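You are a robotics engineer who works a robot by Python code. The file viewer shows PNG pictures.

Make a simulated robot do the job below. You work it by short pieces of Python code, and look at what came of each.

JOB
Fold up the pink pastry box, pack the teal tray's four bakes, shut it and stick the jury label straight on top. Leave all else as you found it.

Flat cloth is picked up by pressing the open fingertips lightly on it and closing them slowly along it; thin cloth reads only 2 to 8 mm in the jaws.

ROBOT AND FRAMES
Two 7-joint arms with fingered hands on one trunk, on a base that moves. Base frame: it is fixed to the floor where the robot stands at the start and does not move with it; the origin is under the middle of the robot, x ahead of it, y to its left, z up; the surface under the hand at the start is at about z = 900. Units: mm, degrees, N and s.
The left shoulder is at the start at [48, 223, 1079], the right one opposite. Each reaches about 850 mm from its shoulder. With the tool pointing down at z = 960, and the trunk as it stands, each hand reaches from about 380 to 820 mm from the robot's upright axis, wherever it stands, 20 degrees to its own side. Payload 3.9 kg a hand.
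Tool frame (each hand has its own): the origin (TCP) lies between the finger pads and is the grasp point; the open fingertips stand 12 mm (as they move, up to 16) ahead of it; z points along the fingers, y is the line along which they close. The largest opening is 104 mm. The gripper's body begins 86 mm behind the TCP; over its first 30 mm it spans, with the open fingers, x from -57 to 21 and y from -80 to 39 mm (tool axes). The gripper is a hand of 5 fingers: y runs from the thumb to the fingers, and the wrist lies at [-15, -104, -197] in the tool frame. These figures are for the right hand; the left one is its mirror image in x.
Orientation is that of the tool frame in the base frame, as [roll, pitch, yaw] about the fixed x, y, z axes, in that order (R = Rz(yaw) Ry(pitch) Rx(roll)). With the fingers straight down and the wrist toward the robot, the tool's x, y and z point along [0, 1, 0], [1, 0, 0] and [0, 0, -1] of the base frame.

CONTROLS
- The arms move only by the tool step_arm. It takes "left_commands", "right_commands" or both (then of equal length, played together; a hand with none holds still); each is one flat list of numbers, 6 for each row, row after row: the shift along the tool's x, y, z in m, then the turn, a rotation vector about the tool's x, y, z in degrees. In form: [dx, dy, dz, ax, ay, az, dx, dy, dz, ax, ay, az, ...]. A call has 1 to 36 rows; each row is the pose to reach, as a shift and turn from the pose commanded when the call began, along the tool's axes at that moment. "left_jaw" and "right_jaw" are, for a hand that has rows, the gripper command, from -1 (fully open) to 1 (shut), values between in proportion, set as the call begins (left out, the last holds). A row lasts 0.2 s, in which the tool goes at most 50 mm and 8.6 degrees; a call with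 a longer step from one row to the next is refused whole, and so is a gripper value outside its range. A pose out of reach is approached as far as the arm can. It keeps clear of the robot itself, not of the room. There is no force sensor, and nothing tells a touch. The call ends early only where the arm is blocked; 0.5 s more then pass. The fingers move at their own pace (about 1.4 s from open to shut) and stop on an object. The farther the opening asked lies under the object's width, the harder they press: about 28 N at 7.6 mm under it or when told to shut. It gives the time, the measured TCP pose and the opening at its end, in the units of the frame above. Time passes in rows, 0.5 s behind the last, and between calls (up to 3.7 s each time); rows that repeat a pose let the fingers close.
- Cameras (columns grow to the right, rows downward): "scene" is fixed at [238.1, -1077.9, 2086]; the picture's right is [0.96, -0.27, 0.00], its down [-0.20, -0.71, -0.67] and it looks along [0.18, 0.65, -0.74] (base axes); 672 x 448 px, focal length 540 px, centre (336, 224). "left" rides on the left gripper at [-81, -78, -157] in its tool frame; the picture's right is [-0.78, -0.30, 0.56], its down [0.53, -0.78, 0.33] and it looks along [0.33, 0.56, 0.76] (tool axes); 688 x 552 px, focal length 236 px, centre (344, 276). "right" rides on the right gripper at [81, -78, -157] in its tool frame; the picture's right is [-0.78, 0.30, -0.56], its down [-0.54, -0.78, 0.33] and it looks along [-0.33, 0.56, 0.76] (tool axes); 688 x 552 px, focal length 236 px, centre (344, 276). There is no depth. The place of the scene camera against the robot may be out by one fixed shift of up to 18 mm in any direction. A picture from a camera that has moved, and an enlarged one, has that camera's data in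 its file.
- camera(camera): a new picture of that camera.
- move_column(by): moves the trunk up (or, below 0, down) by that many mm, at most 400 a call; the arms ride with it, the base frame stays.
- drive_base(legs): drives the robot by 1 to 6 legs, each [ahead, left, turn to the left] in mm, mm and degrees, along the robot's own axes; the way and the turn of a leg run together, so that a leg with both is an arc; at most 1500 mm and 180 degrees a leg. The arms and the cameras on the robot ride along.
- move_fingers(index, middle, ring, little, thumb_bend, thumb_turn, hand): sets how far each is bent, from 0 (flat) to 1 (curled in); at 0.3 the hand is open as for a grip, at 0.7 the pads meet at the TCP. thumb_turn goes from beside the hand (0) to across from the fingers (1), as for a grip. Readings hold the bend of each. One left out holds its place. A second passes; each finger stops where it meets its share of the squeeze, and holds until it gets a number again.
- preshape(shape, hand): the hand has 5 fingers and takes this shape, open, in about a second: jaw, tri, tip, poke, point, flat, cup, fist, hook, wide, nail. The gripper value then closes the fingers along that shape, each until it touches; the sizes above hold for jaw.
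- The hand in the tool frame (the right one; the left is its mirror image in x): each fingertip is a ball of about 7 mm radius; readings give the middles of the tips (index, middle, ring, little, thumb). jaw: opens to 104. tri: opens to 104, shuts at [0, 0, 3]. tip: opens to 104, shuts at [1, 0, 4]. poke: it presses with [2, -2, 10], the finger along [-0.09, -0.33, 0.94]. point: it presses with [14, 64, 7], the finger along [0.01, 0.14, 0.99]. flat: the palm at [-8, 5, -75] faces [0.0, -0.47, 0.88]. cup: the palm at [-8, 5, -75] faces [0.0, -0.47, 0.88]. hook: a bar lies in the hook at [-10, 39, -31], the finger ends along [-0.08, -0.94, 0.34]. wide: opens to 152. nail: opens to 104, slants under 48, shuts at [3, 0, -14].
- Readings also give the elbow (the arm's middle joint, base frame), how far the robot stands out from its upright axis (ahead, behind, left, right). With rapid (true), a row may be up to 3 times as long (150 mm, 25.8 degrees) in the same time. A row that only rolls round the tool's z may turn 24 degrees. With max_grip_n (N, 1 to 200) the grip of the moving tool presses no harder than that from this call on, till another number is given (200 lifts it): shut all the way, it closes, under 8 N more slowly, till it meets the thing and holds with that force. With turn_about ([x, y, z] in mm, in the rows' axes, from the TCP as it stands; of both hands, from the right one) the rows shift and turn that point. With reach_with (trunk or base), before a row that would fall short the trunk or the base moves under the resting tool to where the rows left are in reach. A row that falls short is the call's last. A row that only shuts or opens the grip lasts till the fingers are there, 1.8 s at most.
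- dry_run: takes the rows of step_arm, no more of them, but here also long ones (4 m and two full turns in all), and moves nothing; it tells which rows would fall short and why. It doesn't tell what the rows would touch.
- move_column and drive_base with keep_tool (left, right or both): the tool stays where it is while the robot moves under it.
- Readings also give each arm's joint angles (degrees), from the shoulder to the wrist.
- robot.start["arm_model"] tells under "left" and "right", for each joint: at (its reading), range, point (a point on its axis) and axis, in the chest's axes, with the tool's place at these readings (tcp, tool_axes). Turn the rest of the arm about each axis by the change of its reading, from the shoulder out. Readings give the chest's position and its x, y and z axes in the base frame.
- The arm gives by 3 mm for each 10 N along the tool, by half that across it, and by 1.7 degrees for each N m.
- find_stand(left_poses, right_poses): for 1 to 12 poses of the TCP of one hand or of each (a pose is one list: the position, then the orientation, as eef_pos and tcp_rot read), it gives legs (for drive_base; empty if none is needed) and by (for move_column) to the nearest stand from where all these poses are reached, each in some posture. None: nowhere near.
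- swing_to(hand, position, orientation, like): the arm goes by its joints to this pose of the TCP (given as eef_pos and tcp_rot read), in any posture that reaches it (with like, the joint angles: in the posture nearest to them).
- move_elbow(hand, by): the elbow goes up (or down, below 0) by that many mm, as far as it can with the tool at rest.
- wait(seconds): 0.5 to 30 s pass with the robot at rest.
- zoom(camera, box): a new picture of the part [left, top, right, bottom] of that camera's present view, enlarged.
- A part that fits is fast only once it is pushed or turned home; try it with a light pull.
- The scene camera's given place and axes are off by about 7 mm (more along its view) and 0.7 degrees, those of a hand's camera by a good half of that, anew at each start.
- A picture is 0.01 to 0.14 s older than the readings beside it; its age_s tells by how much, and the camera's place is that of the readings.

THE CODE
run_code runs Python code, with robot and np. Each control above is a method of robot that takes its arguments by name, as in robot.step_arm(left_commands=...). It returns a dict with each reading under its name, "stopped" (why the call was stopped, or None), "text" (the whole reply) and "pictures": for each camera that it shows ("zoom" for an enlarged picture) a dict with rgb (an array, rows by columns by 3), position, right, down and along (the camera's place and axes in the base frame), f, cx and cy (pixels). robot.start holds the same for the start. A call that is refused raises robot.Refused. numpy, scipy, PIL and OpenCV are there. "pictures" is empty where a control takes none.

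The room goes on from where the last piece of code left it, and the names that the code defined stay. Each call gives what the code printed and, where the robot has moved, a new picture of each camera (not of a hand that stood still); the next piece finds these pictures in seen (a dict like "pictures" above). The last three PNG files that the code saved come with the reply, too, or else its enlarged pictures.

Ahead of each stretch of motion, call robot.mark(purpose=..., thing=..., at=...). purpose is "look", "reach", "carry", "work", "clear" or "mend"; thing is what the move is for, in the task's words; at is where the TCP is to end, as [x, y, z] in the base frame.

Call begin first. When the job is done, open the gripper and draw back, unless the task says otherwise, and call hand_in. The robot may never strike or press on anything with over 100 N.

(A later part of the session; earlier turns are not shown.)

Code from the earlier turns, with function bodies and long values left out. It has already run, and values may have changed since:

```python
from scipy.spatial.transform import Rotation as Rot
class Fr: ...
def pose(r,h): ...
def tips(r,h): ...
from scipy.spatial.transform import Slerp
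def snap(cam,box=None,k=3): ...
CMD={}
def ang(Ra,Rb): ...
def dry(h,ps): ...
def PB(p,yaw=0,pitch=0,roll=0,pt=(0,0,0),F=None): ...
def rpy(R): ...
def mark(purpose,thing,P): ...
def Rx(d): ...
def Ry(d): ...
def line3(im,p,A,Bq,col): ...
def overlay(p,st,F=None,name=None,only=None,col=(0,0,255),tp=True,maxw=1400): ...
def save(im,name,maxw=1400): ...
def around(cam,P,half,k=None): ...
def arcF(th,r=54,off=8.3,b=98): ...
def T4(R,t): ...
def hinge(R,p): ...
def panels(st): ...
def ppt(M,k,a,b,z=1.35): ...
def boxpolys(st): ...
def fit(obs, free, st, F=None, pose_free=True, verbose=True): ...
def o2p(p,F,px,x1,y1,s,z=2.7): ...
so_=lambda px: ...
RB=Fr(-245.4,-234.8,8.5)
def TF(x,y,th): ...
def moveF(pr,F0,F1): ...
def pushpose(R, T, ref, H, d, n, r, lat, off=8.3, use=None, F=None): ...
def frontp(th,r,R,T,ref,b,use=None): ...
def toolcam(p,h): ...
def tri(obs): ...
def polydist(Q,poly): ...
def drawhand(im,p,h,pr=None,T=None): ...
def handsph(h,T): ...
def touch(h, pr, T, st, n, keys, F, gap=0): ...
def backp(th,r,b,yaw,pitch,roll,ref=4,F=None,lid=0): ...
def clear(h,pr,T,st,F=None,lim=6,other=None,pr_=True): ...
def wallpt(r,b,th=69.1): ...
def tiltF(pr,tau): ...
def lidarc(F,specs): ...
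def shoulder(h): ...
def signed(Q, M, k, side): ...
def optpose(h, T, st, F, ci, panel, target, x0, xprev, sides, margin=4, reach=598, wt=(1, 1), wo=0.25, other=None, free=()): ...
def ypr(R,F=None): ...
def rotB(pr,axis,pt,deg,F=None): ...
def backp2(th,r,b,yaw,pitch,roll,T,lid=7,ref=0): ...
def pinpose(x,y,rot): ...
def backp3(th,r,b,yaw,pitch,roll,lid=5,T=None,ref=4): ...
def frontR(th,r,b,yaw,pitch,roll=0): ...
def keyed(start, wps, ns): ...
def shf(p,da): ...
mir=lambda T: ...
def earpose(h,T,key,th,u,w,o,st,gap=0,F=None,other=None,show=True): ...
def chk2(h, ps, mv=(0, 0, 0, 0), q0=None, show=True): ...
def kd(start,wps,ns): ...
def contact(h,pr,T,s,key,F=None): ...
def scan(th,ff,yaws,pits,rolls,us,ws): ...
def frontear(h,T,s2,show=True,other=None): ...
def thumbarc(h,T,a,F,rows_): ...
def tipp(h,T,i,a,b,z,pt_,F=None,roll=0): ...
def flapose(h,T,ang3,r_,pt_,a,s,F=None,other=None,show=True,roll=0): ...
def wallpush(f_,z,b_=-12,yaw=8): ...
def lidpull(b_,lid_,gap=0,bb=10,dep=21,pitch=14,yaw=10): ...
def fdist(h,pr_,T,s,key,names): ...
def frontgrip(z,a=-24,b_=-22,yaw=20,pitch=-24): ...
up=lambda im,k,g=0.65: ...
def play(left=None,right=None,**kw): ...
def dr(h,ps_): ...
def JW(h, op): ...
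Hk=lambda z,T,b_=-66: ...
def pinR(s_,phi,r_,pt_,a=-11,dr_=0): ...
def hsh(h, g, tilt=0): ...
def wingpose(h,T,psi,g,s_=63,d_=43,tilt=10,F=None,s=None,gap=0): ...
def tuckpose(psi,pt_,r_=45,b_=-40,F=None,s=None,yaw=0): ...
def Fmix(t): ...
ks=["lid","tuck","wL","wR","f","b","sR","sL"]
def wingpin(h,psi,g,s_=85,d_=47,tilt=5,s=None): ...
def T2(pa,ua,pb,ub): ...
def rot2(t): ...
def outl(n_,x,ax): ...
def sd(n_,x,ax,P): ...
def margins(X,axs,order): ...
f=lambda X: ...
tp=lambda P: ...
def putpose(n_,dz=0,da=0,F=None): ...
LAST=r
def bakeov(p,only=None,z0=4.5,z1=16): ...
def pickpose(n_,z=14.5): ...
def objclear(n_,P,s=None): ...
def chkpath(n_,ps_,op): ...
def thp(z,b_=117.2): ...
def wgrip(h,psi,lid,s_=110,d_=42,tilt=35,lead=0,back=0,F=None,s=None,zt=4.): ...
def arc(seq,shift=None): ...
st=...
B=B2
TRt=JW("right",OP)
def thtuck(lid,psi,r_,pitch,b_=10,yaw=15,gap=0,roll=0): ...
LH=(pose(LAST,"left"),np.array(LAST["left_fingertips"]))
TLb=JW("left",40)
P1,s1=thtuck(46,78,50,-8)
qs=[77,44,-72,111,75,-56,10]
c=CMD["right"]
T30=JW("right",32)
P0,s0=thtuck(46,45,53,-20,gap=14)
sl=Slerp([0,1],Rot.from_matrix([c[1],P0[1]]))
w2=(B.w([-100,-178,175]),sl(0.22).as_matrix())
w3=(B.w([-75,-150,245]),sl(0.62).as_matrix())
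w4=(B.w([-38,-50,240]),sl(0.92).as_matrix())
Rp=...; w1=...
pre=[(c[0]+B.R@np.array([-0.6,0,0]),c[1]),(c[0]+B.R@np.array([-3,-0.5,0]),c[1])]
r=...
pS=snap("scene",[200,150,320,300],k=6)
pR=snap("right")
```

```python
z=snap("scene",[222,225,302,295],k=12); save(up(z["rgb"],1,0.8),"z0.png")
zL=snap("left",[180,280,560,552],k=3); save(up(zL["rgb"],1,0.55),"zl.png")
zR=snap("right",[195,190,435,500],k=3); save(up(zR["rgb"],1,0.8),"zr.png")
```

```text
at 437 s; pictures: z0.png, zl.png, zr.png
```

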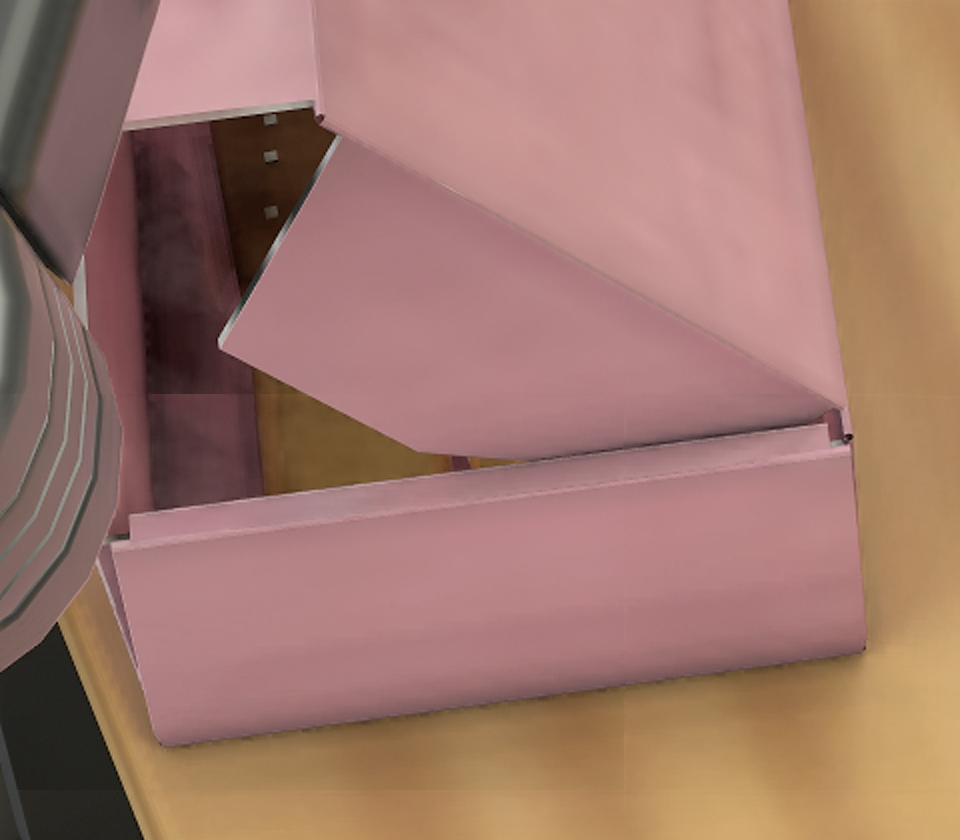

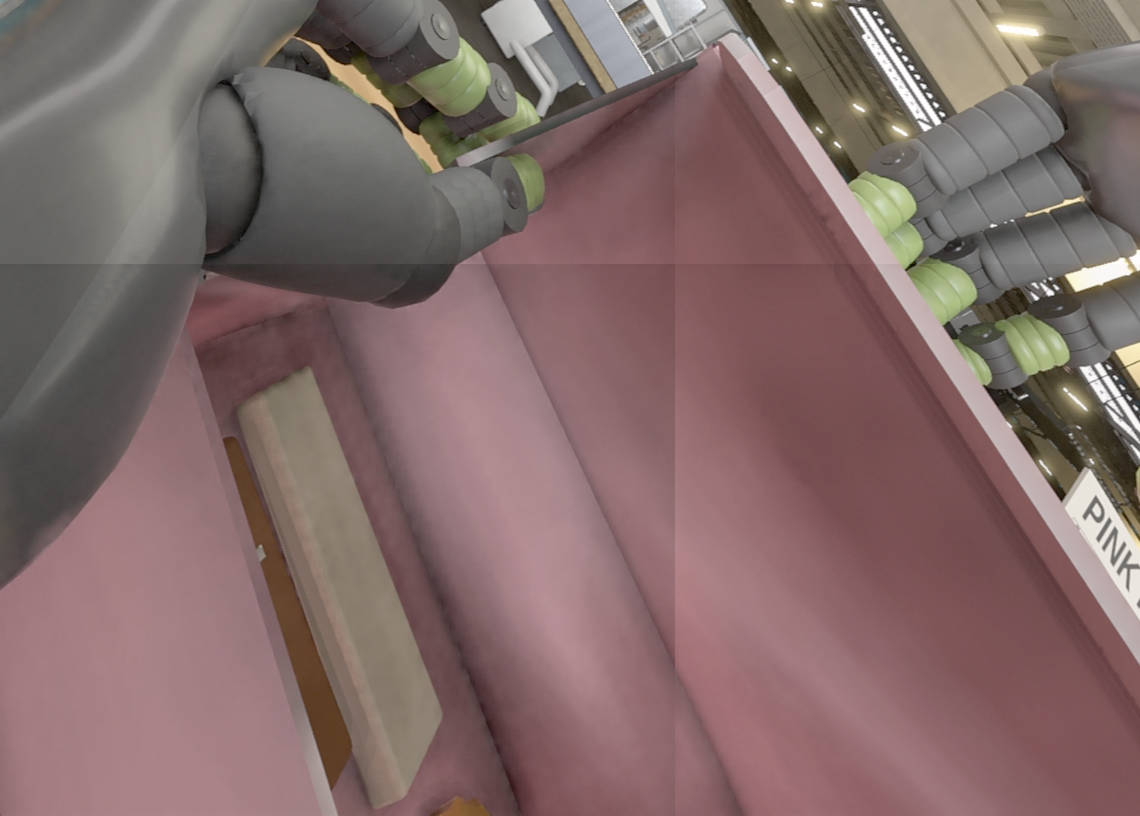

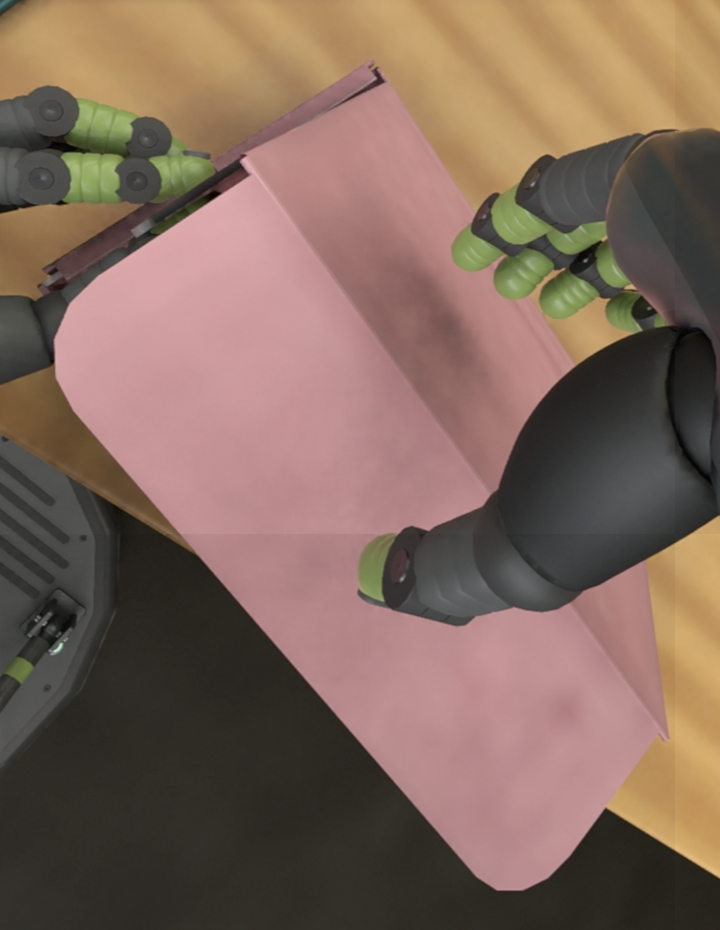

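```python
obs=[(z,(163,744),"sR",-80,-124,-1.35),(z,(865,652),"sR",80,-124,-1.35),(z,(113,548),"sR",-80,-197,-1.35),(z,(850,450),"sR",80,-197,-1.35),(z,(220,347),"wR",277.4,-176,-1.35),(z,(320,120),"lid",306.7,-112.5,0),
(zR,(243,158),"lid",306.7,112.5,-1),(zR,(667,740),"lid",306.7,-112.5,-1),(zR,(75,410),"tuck",373,88,-1.35),(zR,(478,880),"tuck",373,-88,-1.35),(zR,(372,62),"sL",80,197,-1.35),(zR,(40,287),"sL",-80,197,-1.35),(zR,(386,82),"lid",152,112.5,-1)]
s2,B3=fit(obs,["lid","tuck","wR","b"],st)
overlay(z,s2,F=B3,name="z.png",only=ks,tp=False); overlay(zR,s2,F=B3,name="r.png",only=ks)
for h,n_ in (("left","wL"),("right","tuck"),("right","lid")):
    Tp=B3.l(tips(LAST,h)); M=panels(s2)[n_]; print(h,n_,np.round((Tp-M[:3,3])@M[:3,:3],1).tolist())
print(RB.l(B3.w([[-80,-125,0],[-80,125,0]])))
```

```text
pose [296.  -81.9] -5.07 {'lid': 42.4, 'tuck': 49.6, 'wR': 89.9, 'b': 88.7} res [-1.   2.5  0.2  0.3  0.1  2.  -0.3  1.  -0.5  0.  -0.1  1.4 -0.3  0.6  1.1 -1.2 -1.9 -0.3  1.4 -0.9 -1.9 -0.   0.6 -4.5 -0.6  0.3]
left wL [[267.7, 148.8, -9.2], [253.9, 157.8, -10.4], [240.2, 169.4, -12.3], [233.3, 186.7, -17.3], [264.0, 156.0, 2.7]]
right tuck [[260.8, 52.0, 10.4], [255.3, 36.1, 10.8], [247.8, 21.6, 7.5], [237.8, 9.4, -5.5], [340.8, 11.9, -24.0]]
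right lid [[268.7, 52.0, -27.5], [264.8, 36.1, -31.4], [262.5, 21.6, -39.3], [265.9, 9.4, -55.3], [346.7, 11.9, 11.2]]
[[451.  -31.6   0. ]
 [509.6 211.4   0. ]]
at 437 s; pictures: z.png, r.png
```

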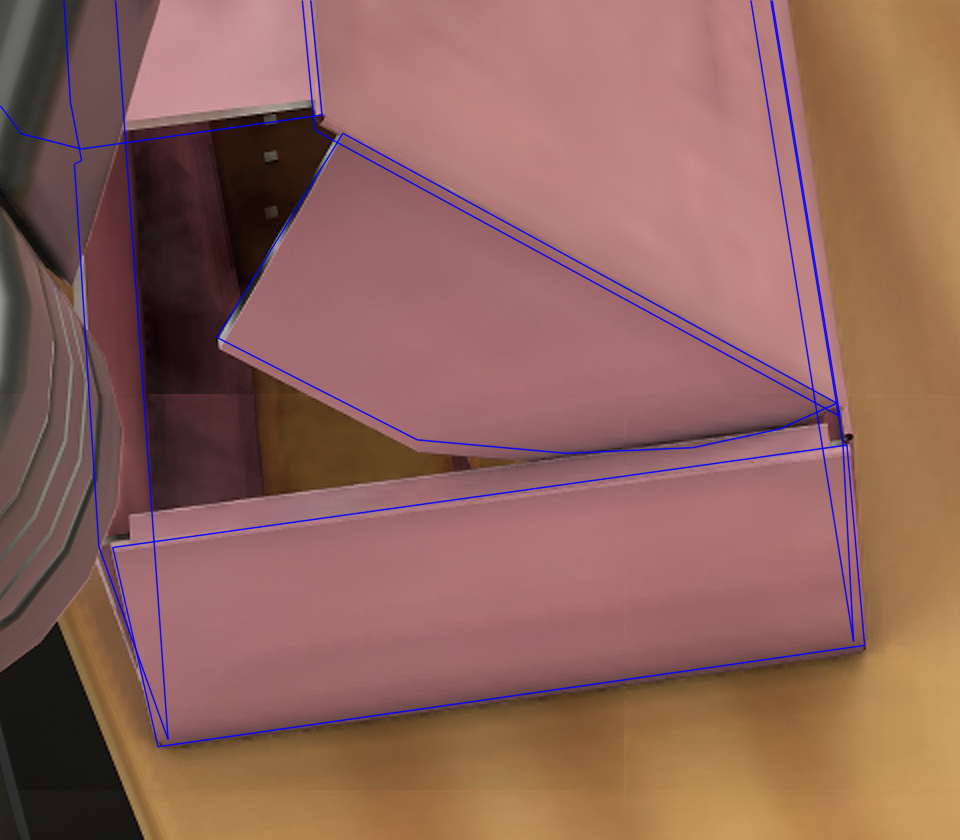

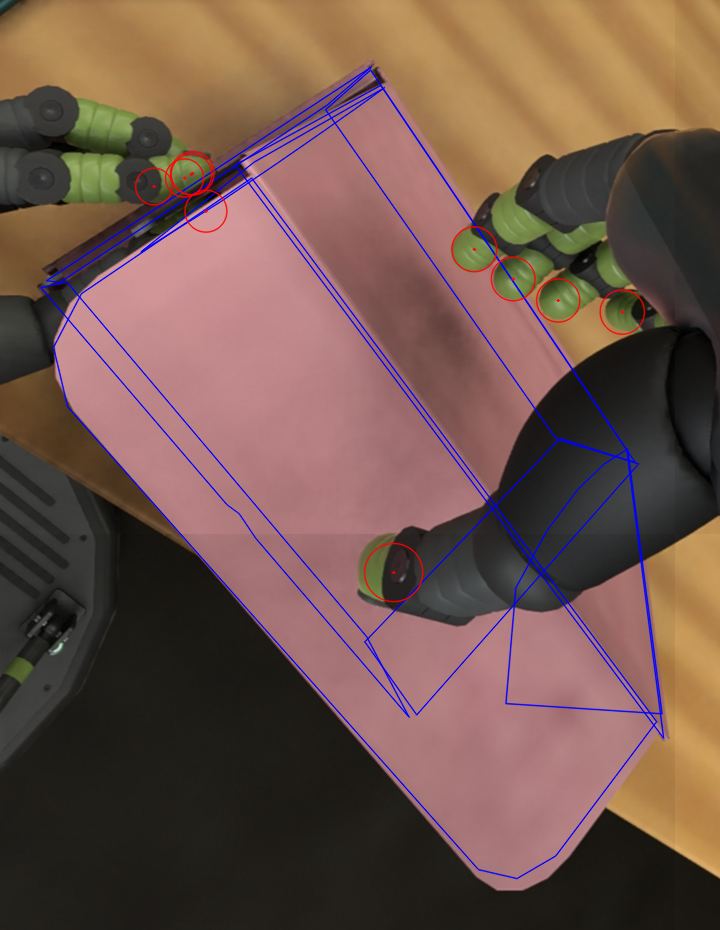

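```python
B=B3; st=dict(s2,tuck=47); LH=(pose(LAST,"left"),np.array(LAST["left_fingertips"])); TRt=np.array(LAST["right_fingertips"])
W=[]
for psi,r_,pt_,gp in [(47,52,-17,3),(62,51,-11,0),(81,50,-4,0)]:
    P,s=thtuck(st["lid"],psi,r_,pt_,b_=20,yaw=17,gap=gp); P=(P[0]-B.R@np.array([2,1,0.]),P[1]); W.append(P); print(B.l(P[0]).round(),end=""); clear("right",P,TRt,s,lim=20,other=LH); clear("left",LH[0],LH[1],s,lim=20)
Rp=kd(CMD["right"],W,[3,3,3]); t=dr("right",Rp); print(t)
if t.startswith("every"):
    mark("work","the lid's tuck flap",W[-1][0])
    r=play(right=Rp); st=s
    z=snap("scene",[215,165,305,295],k=8); zR=snap("right",[175,170,455,500],k=3); zL=snap("left",[180,250,560,552],k=3)
    overlay(z,st,name="z.png",only=ks,tp=False); overlay(zR,st,name="r.png",only=ks); overlay(zL,st,name="l.png",only=ks)
```

```text
[-30.  34. 191.]   thumb3/tuck- 2; index3/lid- 5
   thumb3/wL+ -7; little3/pL- 4; little3/sL- 4; little3/efL- 8; little3/iL+ 8; palm/f- 16
[-29.  34. 180.]   thumb3/tuck- -1; index3/lid- 2
   thumb3/wL+ -7; little3/pL- 4; little3/sL- 4; little3/efL- 8; little3/iL+ 8; palm/f- 16
[-24.  35. 170.]   thumb3/tuck- -0; index3/lid- 4
   thumb3/wL+ -7; little3/pL- 4; little3/sL- 4; little3/efL- 8; little3/iL+ 8; palm/f- 16; thumb2/tuck+ 18
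every row is in reach
t 439.0 stopped None
left B: [-25.5 121.2 129.6] err [1.9 1.4 0.9] rot err [-0.1 -0.   0.3] w 0.0 bend [0.71, 0.72, 0.72, 0.72, 0.66, 1.0] q [ 36  29 -75 120 -59 -92 172]
right B: [-23.4  35.5 170.7] err [0.6 1.  1. ] rot err [0.  0.2 0.2] w 81.7 bend [0.39, 0.39, 0.39, 0.4, 0.39, 0.99] q [ 94  20 -76 104  64 -94  70]
at 439 s; pictures: scene, right, z.png, r.png, l.png
```

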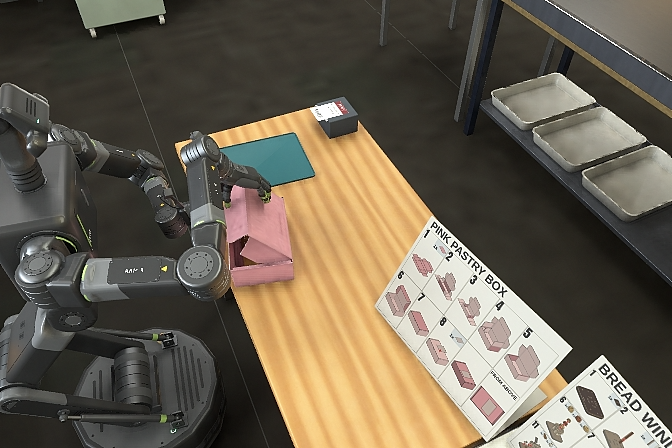

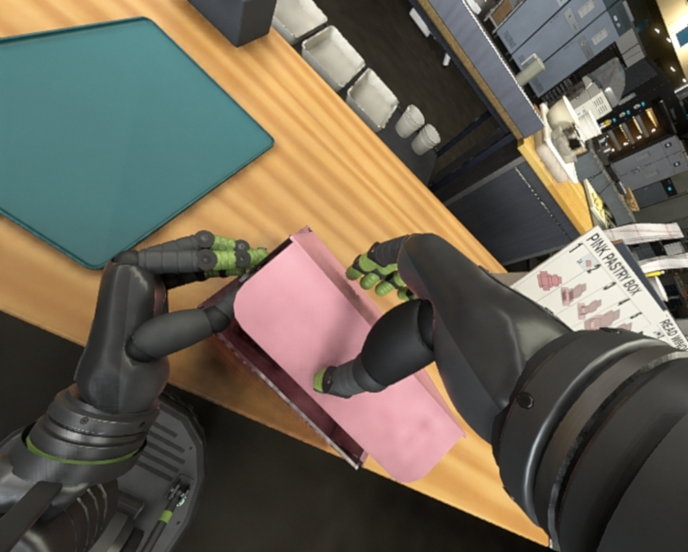

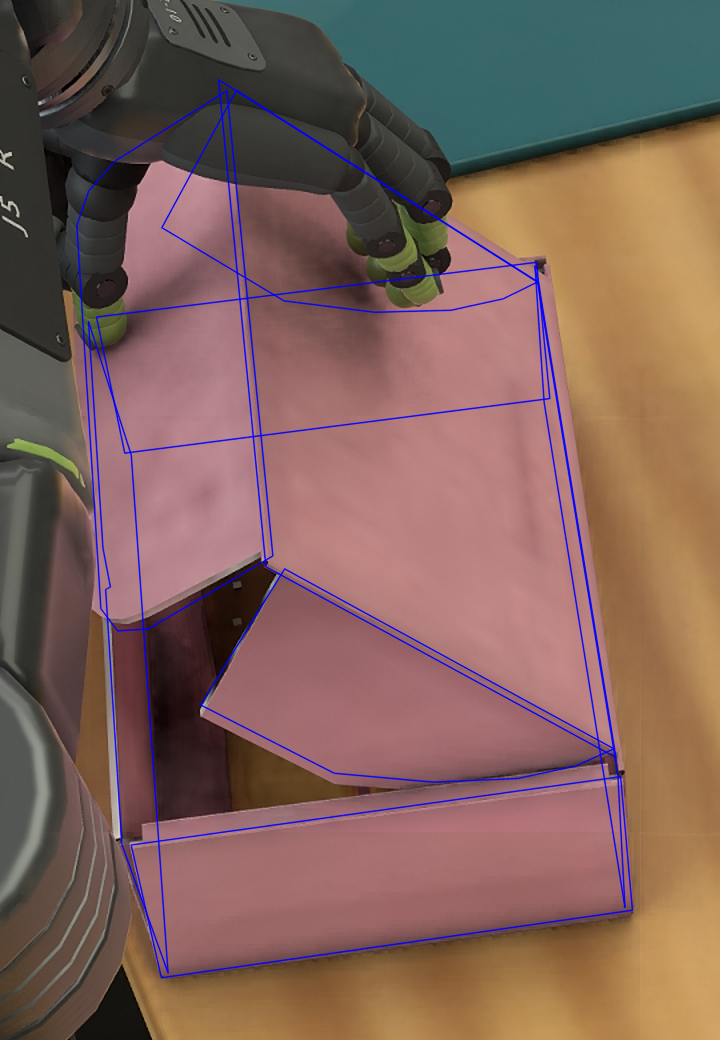

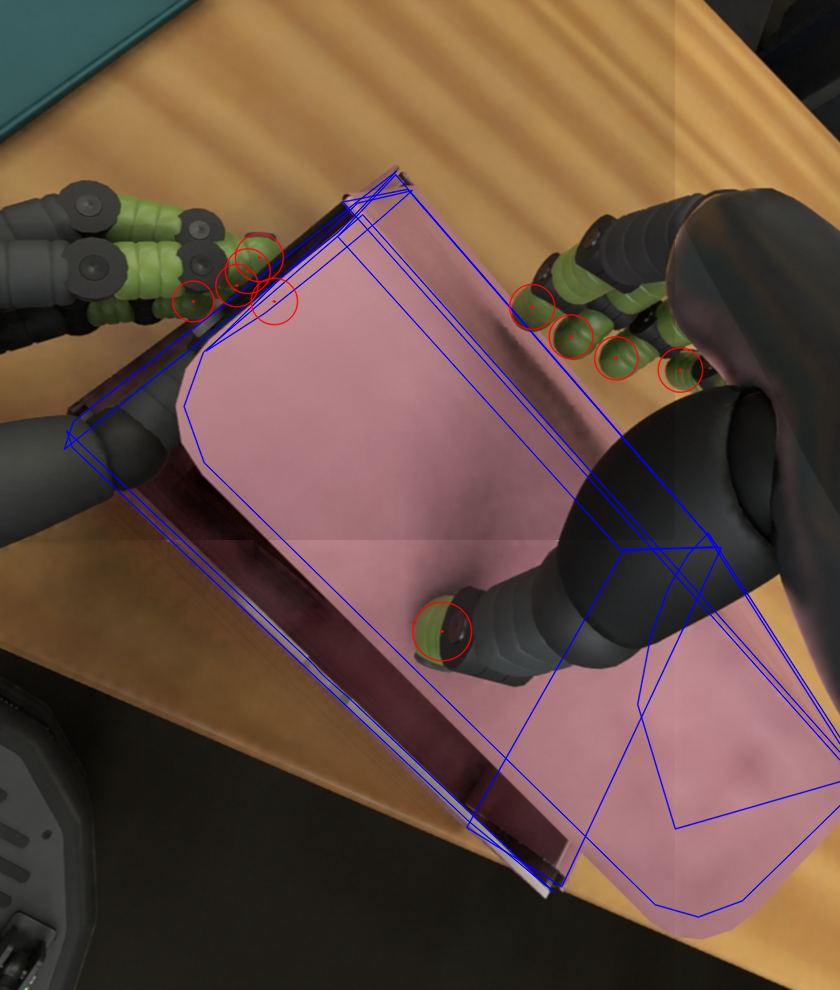

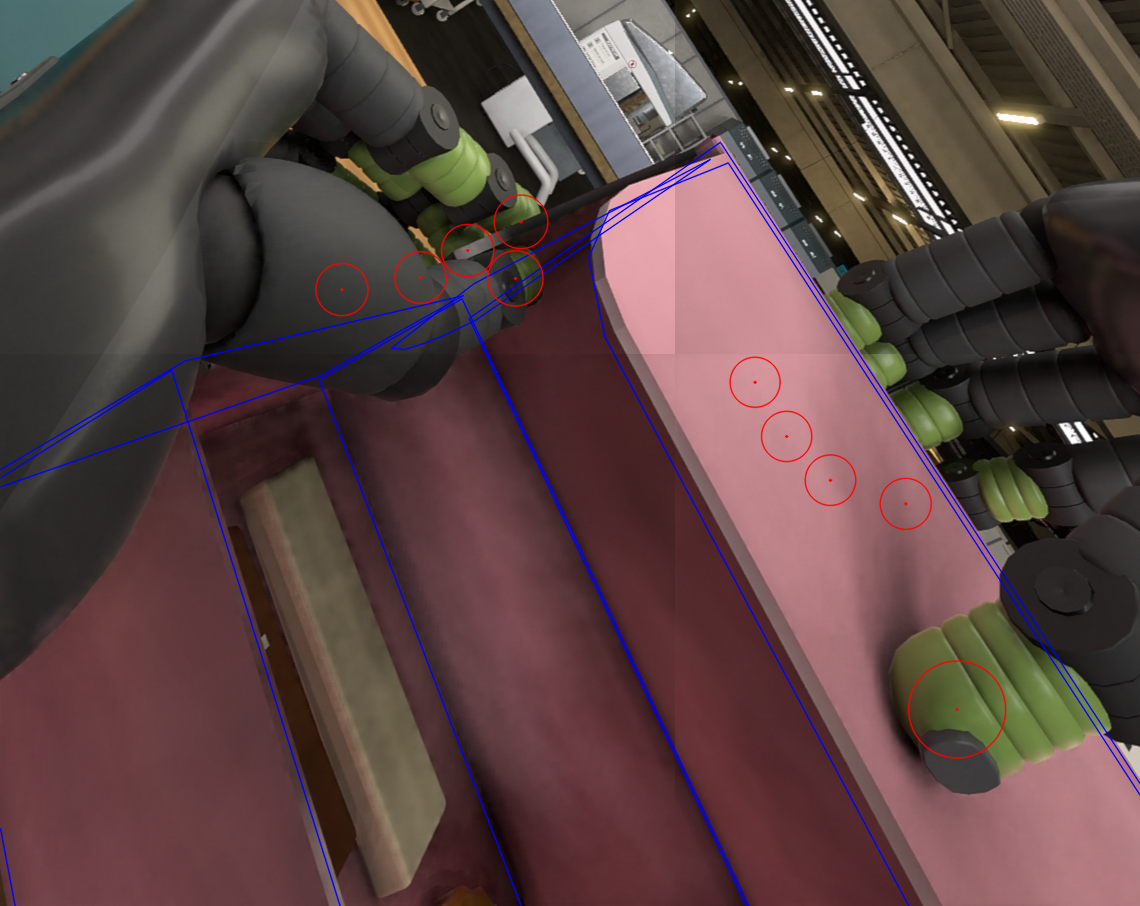

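```python
z1=snap("right",[188,215,328,325],k=7); save(up(z1["rgb"],1,0.55),"z1.png"); overlay(z1,st,name="z1o.png",only=ks,tp=False)
z2=snap("scene",[262,188,292,212],k=16); save(up(z2["rgb"],1.5,0.8),"z2.png")
```

```text
at 439 s; pictures: z1.png, z1o.png, z2.png
```

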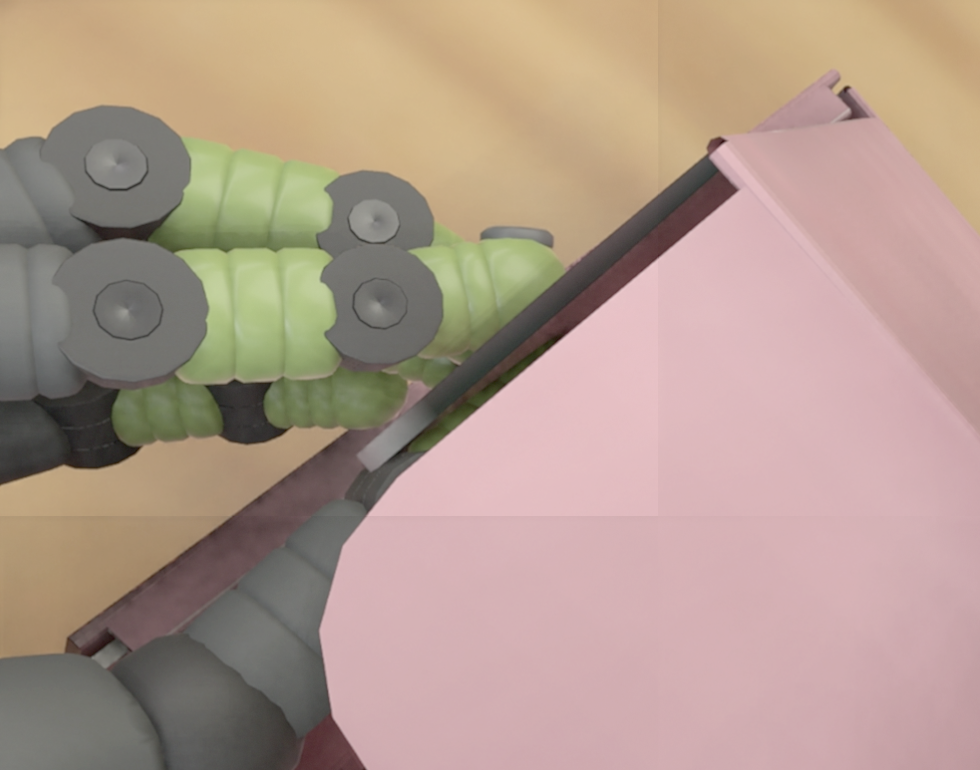

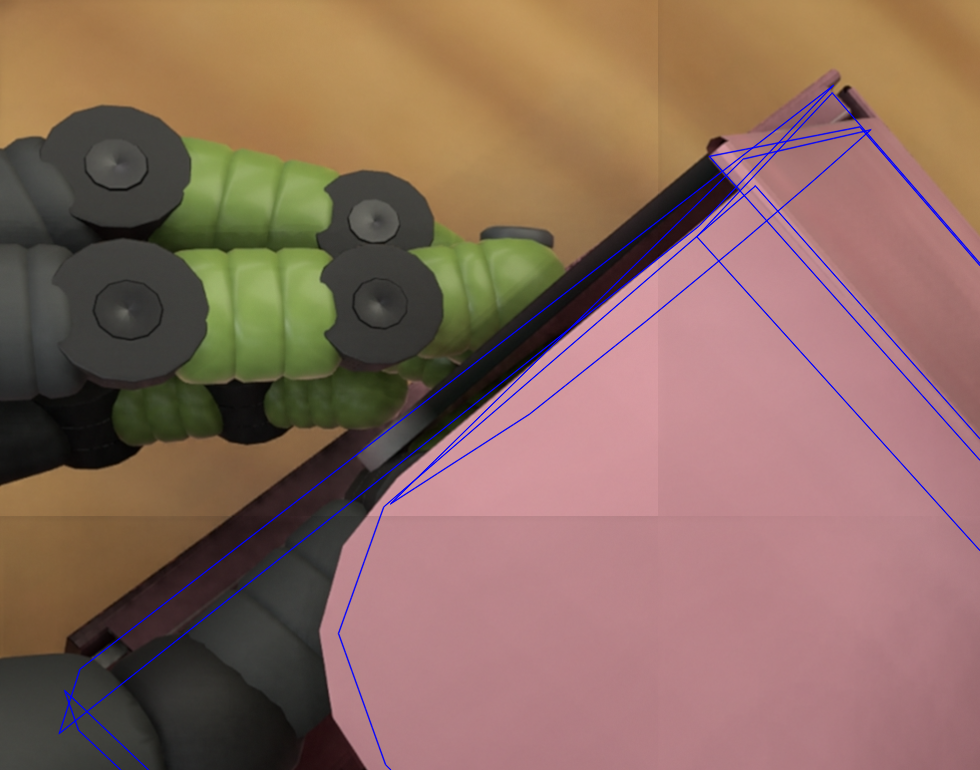

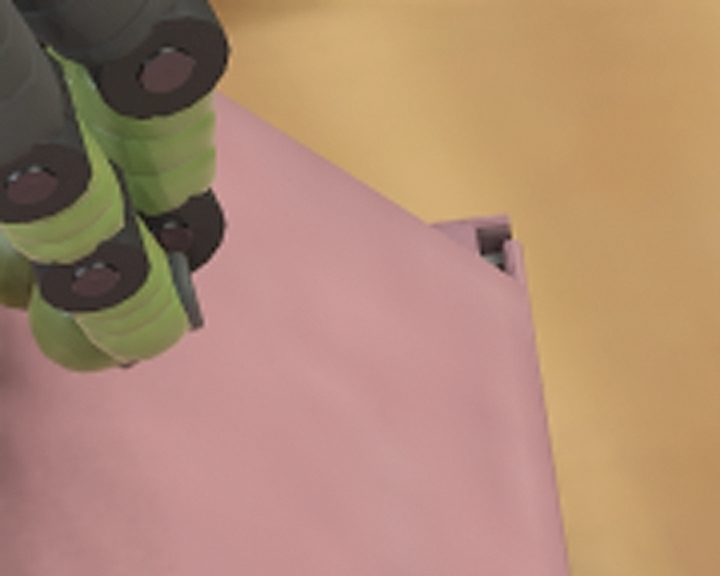

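```python
o=B.w([0,2,0]); B=Fr(o[0],o[1],B.th); st=dict(st,tuck=78,wL=87)
RH=(pose(LAST,"right"),np.array(LAST["right_fingertips"]))
c=CMD["left"]; T34=JW("left",36)
PBk=touch("left",PB([88,45,55],-88,11,-3),T34,st,[1,0,0],["b"],B,gap=9); print(B.l(PBk[0]),B.l(PBk[0]+T34@PBk[1].T)[[0,4]])
sl=Slerp([0,1],Rot.from_matrix([c[1],PBk[1]])); print(ang(c[1],PBk[1]))
w1=(c[0]+B.R@np.array([-66,-3,0.]),c[1])
ws=[([-88,178,134],0.04),([10,215,160],0.42),([112,135,150],0.88)]
W=[w1]+[(B.w(p),sl(f).as_matrix()) for p,f in ws]+[(PBk[0]+B.R@np.array([8,8,40.]),PBk[1]),PBk]
Lp=kd(c,W,[3,3,4,4,3,3]); print(len(Lp))
for i,b in enumerate(Lp):
    o=clear("left",b,T34,st,lim=18,other=RH,pr_=False); print(i,B.l(b[0]).round(),o[:4])
print(dr("left",Lp)); print(chk2("left",Lp,show=False))
```

```text
[105.9  45.   55. ] [[100.8  19.5  55.9]
 [105.6  70.   47.4]]
156.23189145183275
29
0 [-60. 115. 129.] [(14.9, 'middle3', 'wL-'), (17.3, 'little3', 'pL-'), (17.3, 'little3', 'sL-')]
1 [-84. 114. 129.] [(16.2, 'little3', 'sL-'), (16.6, 'little3', 'pL-')]
2 [-93. 115. 129.] []
3 [-93. 130. 130.] []
4 [-92. 159. 132.] []
5 [-88. 178. 134.] []
6 [-81. 185. 137.] []
7 [-72. 191. 141.] []
8 [-60. 197. 145.] []
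9 [-46. 203. 149.] []
10 [-31. 207. 153.] []
11 [-16. 211. 157.] []
12 [ -2. 213. 159.] []
13 [ 10. 215. 160.] []
14 [ 22. 215. 160.] []
15 [ 36. 212. 160.] []
16 [ 51. 206. 159.] []
17 [ 65. 198. 158.] []
18 [ 79. 189. 157.] []
19 [ 91. 177. 156.] []
20 [101. 164. 154.] []
21 [109. 150. 152.] []
22 [112. 135. 150.] []
23 [114. 108. 138.] []
24 [114.  73. 116.] []
25 [114.  53.  95.] []
26 [112.  49.  80.] []
27 [109.  46.  67.] [(12.7, 'thumb2', 'b-'), (12.7, 'thumb2', 'lid-')]
28 [106.  45.  55.] [(9.0, 'thumb2', 'b-'), (9.0, 'thumb2', 'lid-')]
every row is in reach
[17, 16, 15, 13, 11, 10, 11, 13, 15, 19, 23, 28, 33, 39, 45, 52, 59, 64, 62, 60, 52, 44, 37, 33, 28, 20, 22, 24, 26]
at 439 s; pictures: scene
```

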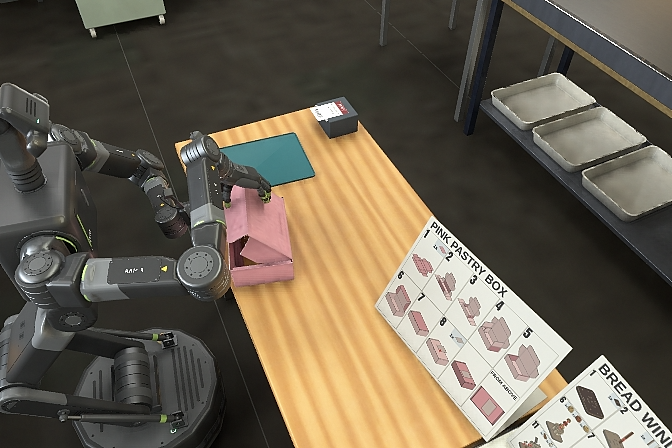

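```python
pre=[(c[0]+B.R@np.array([-0.5,-1.5,0]),c[1]),(c[0]+B.R@np.array([-2,-3,0]),c[1]),(c[0]+B.R@np.array([-12,-4,0]),c[1])]
mark("clear","the lid's left wing",Lp[2][0])
r=play(left=pre+Lp[:3],left_jaw=0.32)
z=snap("scene",[215,165,305,295],k=8); zR=snap("right",[125,170,455,500],k=3)
overlay(z,st,name="z.png",only=ks,tp=False); overlay(zR,st,name="r.png",only=ks)
```

```text
t 441.4 stopped None
left B: [-91.4 115.4 131. ] err [2.1 0.7 2.3] rot err [-0.2 -0.   0.3] w 37.0 bend [0.56, 0.57, 0.57, 0.56, 0.55, 1.0] q [ 24  30 -73 129 -70 -93 166]
right B: [-23.7  33.4 170.7] err [0.3 0.9 1. ] rot err [0.1 0.3 0.2] w 82.5 bend [0.39, 0.39, 0.39, 0.4, 0.38, 0.98] q [ 94  20 -76 104  64 -94  70]
at 441 s; pictures: scene, left, z.png, r.png
```

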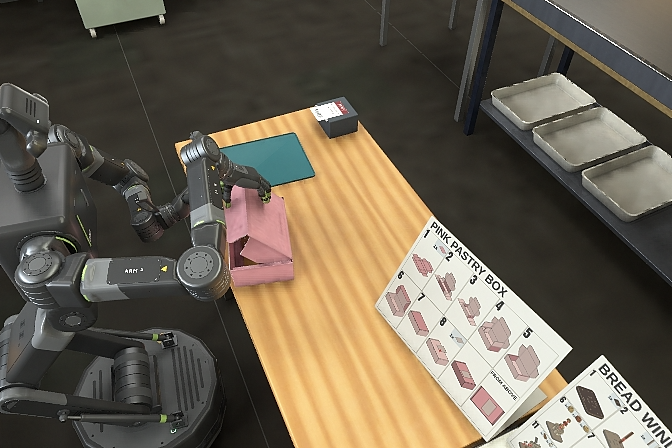

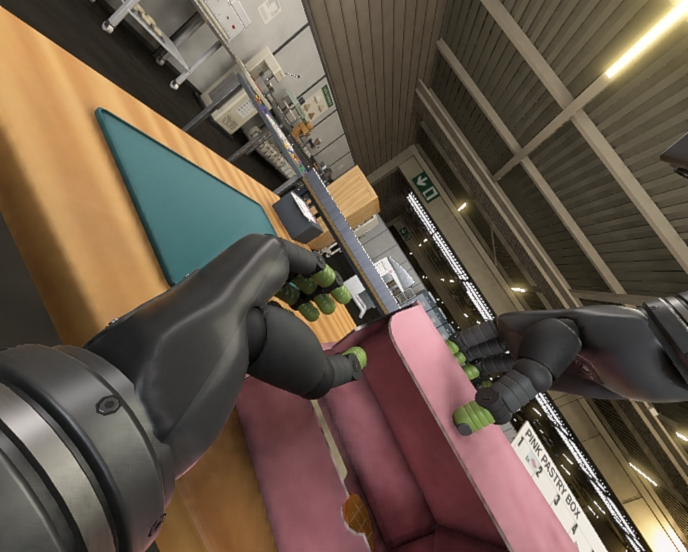

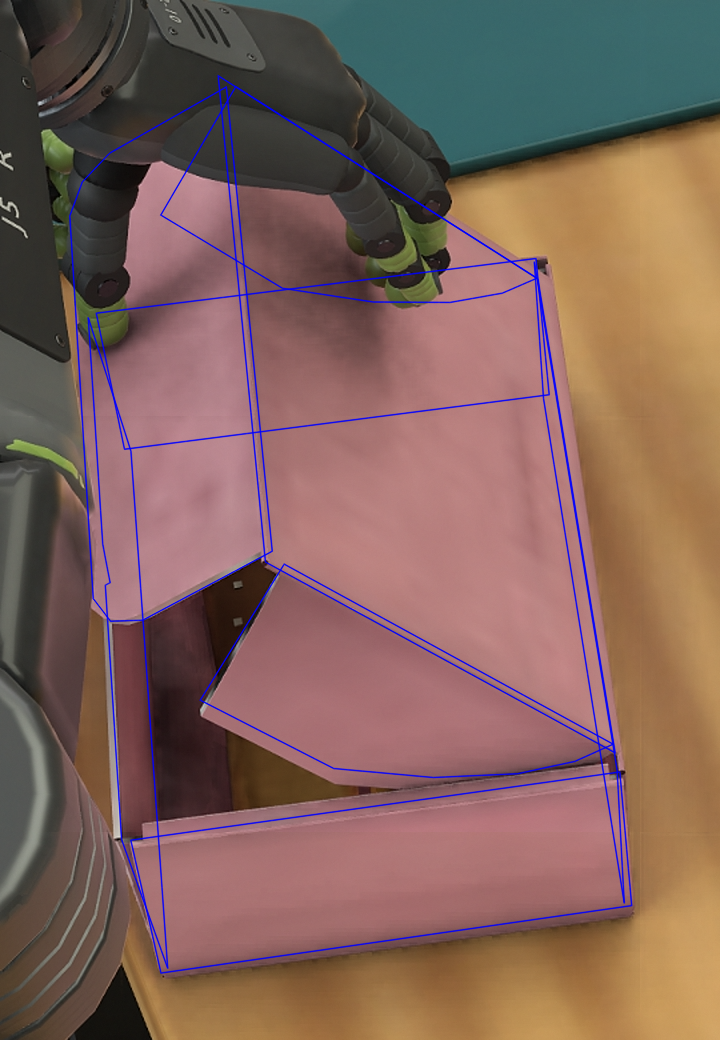

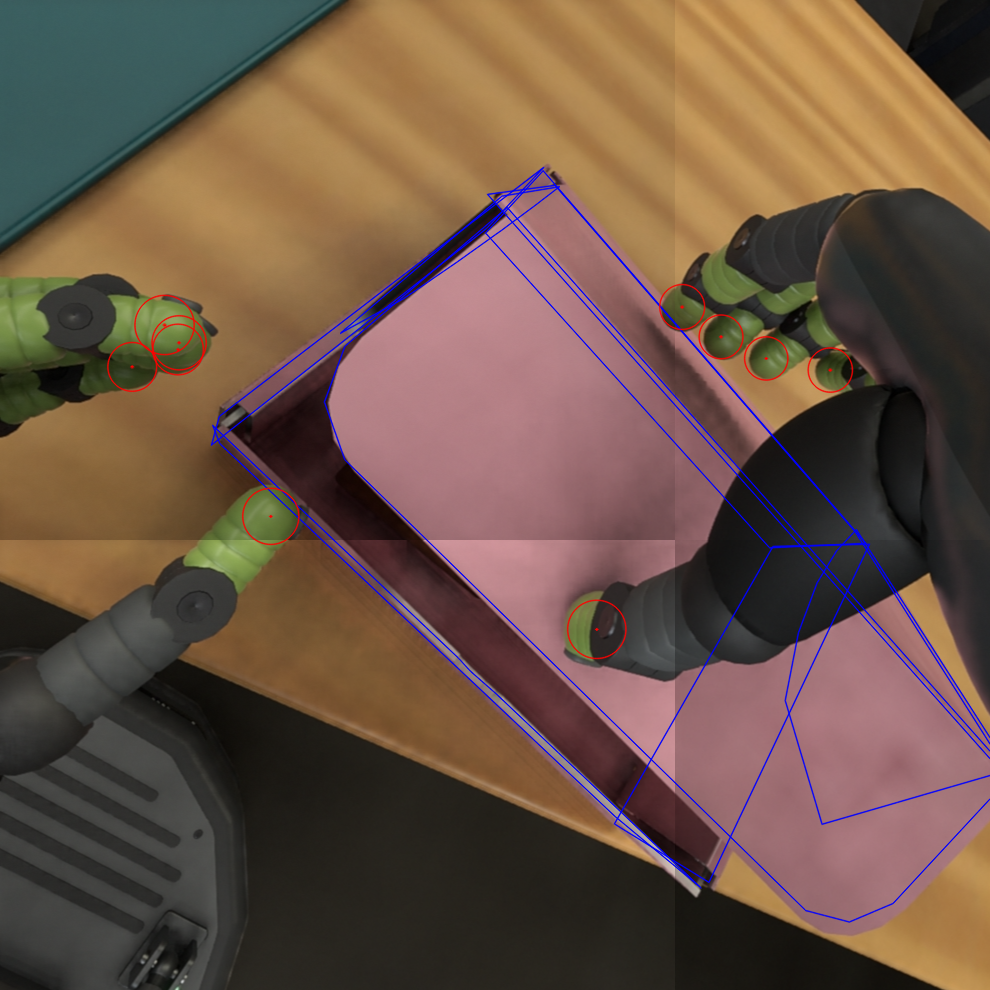

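```python
mark("reach","the back of the box",PBk[0])
r=play(left=Lp[3:])
z=snap("scene",[215,165,325,295],k=8); zR=snap("right",[175,130,455,500],k=3); pL=snap("left")
overlay(z,st,name="z.png",only=ks,tp=False); overlay(zR,st,name="r.png",only=ks); overlay(pL,st,name="l.png",only=ks)
```

```text
t 447.8 stopped None
left B: [106.   46.3  58.9] err [0.1 1.3 3.9] rot err [-0.2 -0.  -0. ] w 37.0 bend [0.56, 0.57, 0.57, 0.56, 0.55, 1.0] q [ 78   3 -51  30 -83  85 106]
right B: [-23.3  33.5 170.2] err [0.7 1.  0.5] rot err [0.1 0.3 0.1] w 80.0 bend [0.39, 0.39, 0.39, 0.4, 0.4, 0.99] q [ 94  20 -76 104  64 -94  70]
at 448 s; pictures: scene, left, z.png, r.png, l.png
```

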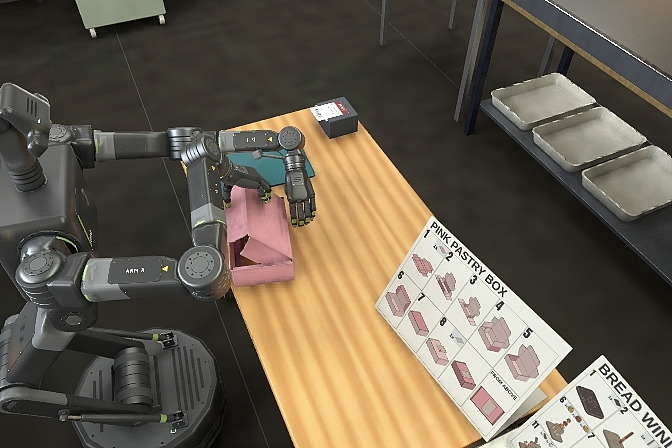

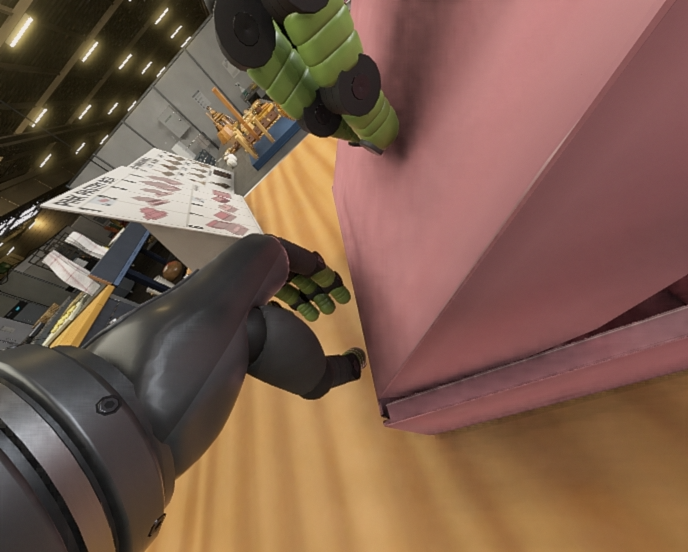

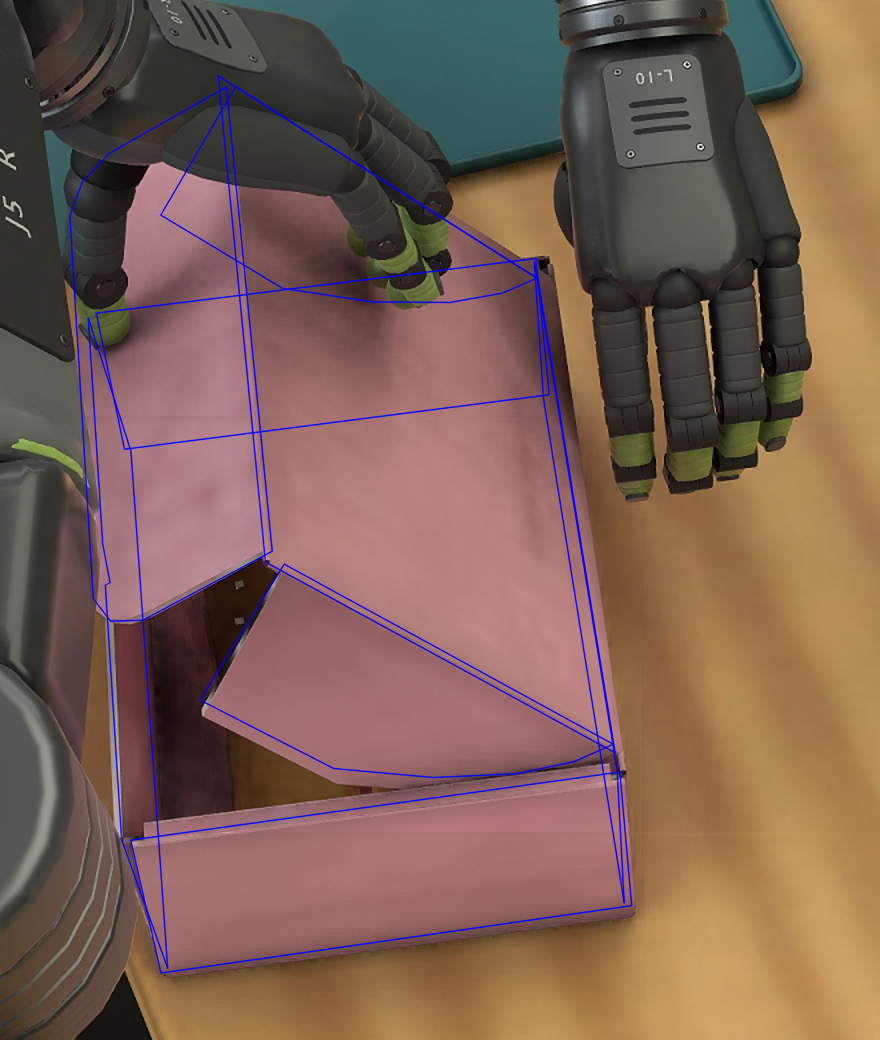

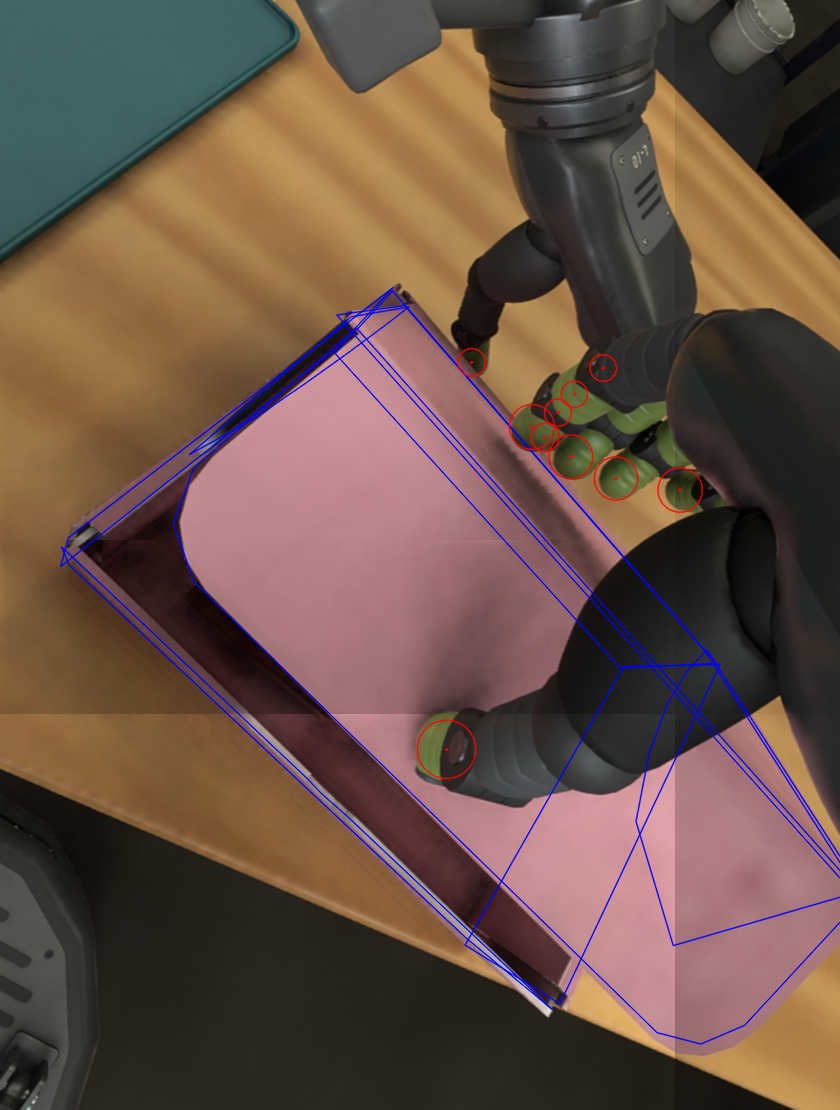

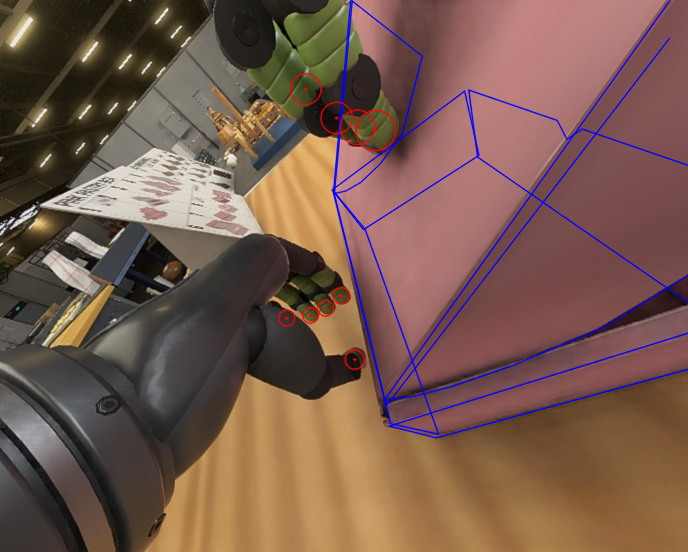

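```python
LH=(pose(LAST,"left"),np.array(LAST["left_fingertips"])); B0=B
def shifted(da,dth=0,F=None):
    F=F or B0; o=F.w([da,0,0]); return Fr(o[0],o[1],F.th+dth)
W=[]
for lid,psi,r_,pt_,da in [(46,92,50,1,2),(53,101,48,6,5),(60.5,105,46,11,7)]:
    B=shifted(da); P,s=thtuck(lid,psi,r_,pt_,b_=20,yaw=17); P=(P[0]-B.R@np.array([0.7,1,0.5]),P[1]); W.append(P); print(B0.l(P[0]).round(),ppt(panels(s),"tuck",372.7,0,-1.35).round(1),end=""); clear("right",P,TRt,s,lim=20,other=LH)
Rp=kd(CMD["right"],W,[3,3,3]); t=dr("right",Rp); print(t)
if t.startswith("every"):
    mark("work","the lid's tuck flap",W[-1][0])
    r=play(right=Rp); st=s
    z=snap("scene",[215,165,325,295],k=8); zR=snap("right",[175,190,475,530],k=3); pL=snap("left")
    overlay(z,st,name="z.png",only=ks,tp=False); overlay(zR,st,name="r.png",only=ks); overlay(pL,st,name="l.png",only=ks)
```

```text
[-21.  34. 156.] [-74.7   0.  135.5]   thumb3/tuck- -1; index3/lid- 4
[-20.  34. 138.] [-72.2   0.  110.5]   thumb3/tuck- -1; index3/lid- 4
[-22.  34. 122.] [-71.2   0.   88.7]   thumb3/tuck- -1; index3/lid- 4
every row is in reach
t 450.1 stopped None
left B: [98.9 45.9 59.1] err [0.1 0.9 4.1] rot err [-0.2 -0.  -0. ] w 36.6 bend [0.57, 0.57, 0.57, 0.56, 0.55, 1.0] q [ 78   3 -51  30 -83  85 106]
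right B: [-28.7  33.8 123.7] err [ 0.1 -0.3  1.7] rot err [0.2 0.5 0.2] w 78.2 bend [0.4, 0.39, 0.39, 0.4, 0.4, 0.98] q [ 89  24 -84 117  42 -89  81]
at 450 s; pictures: scene, right, z.png, r.png, l.png
```

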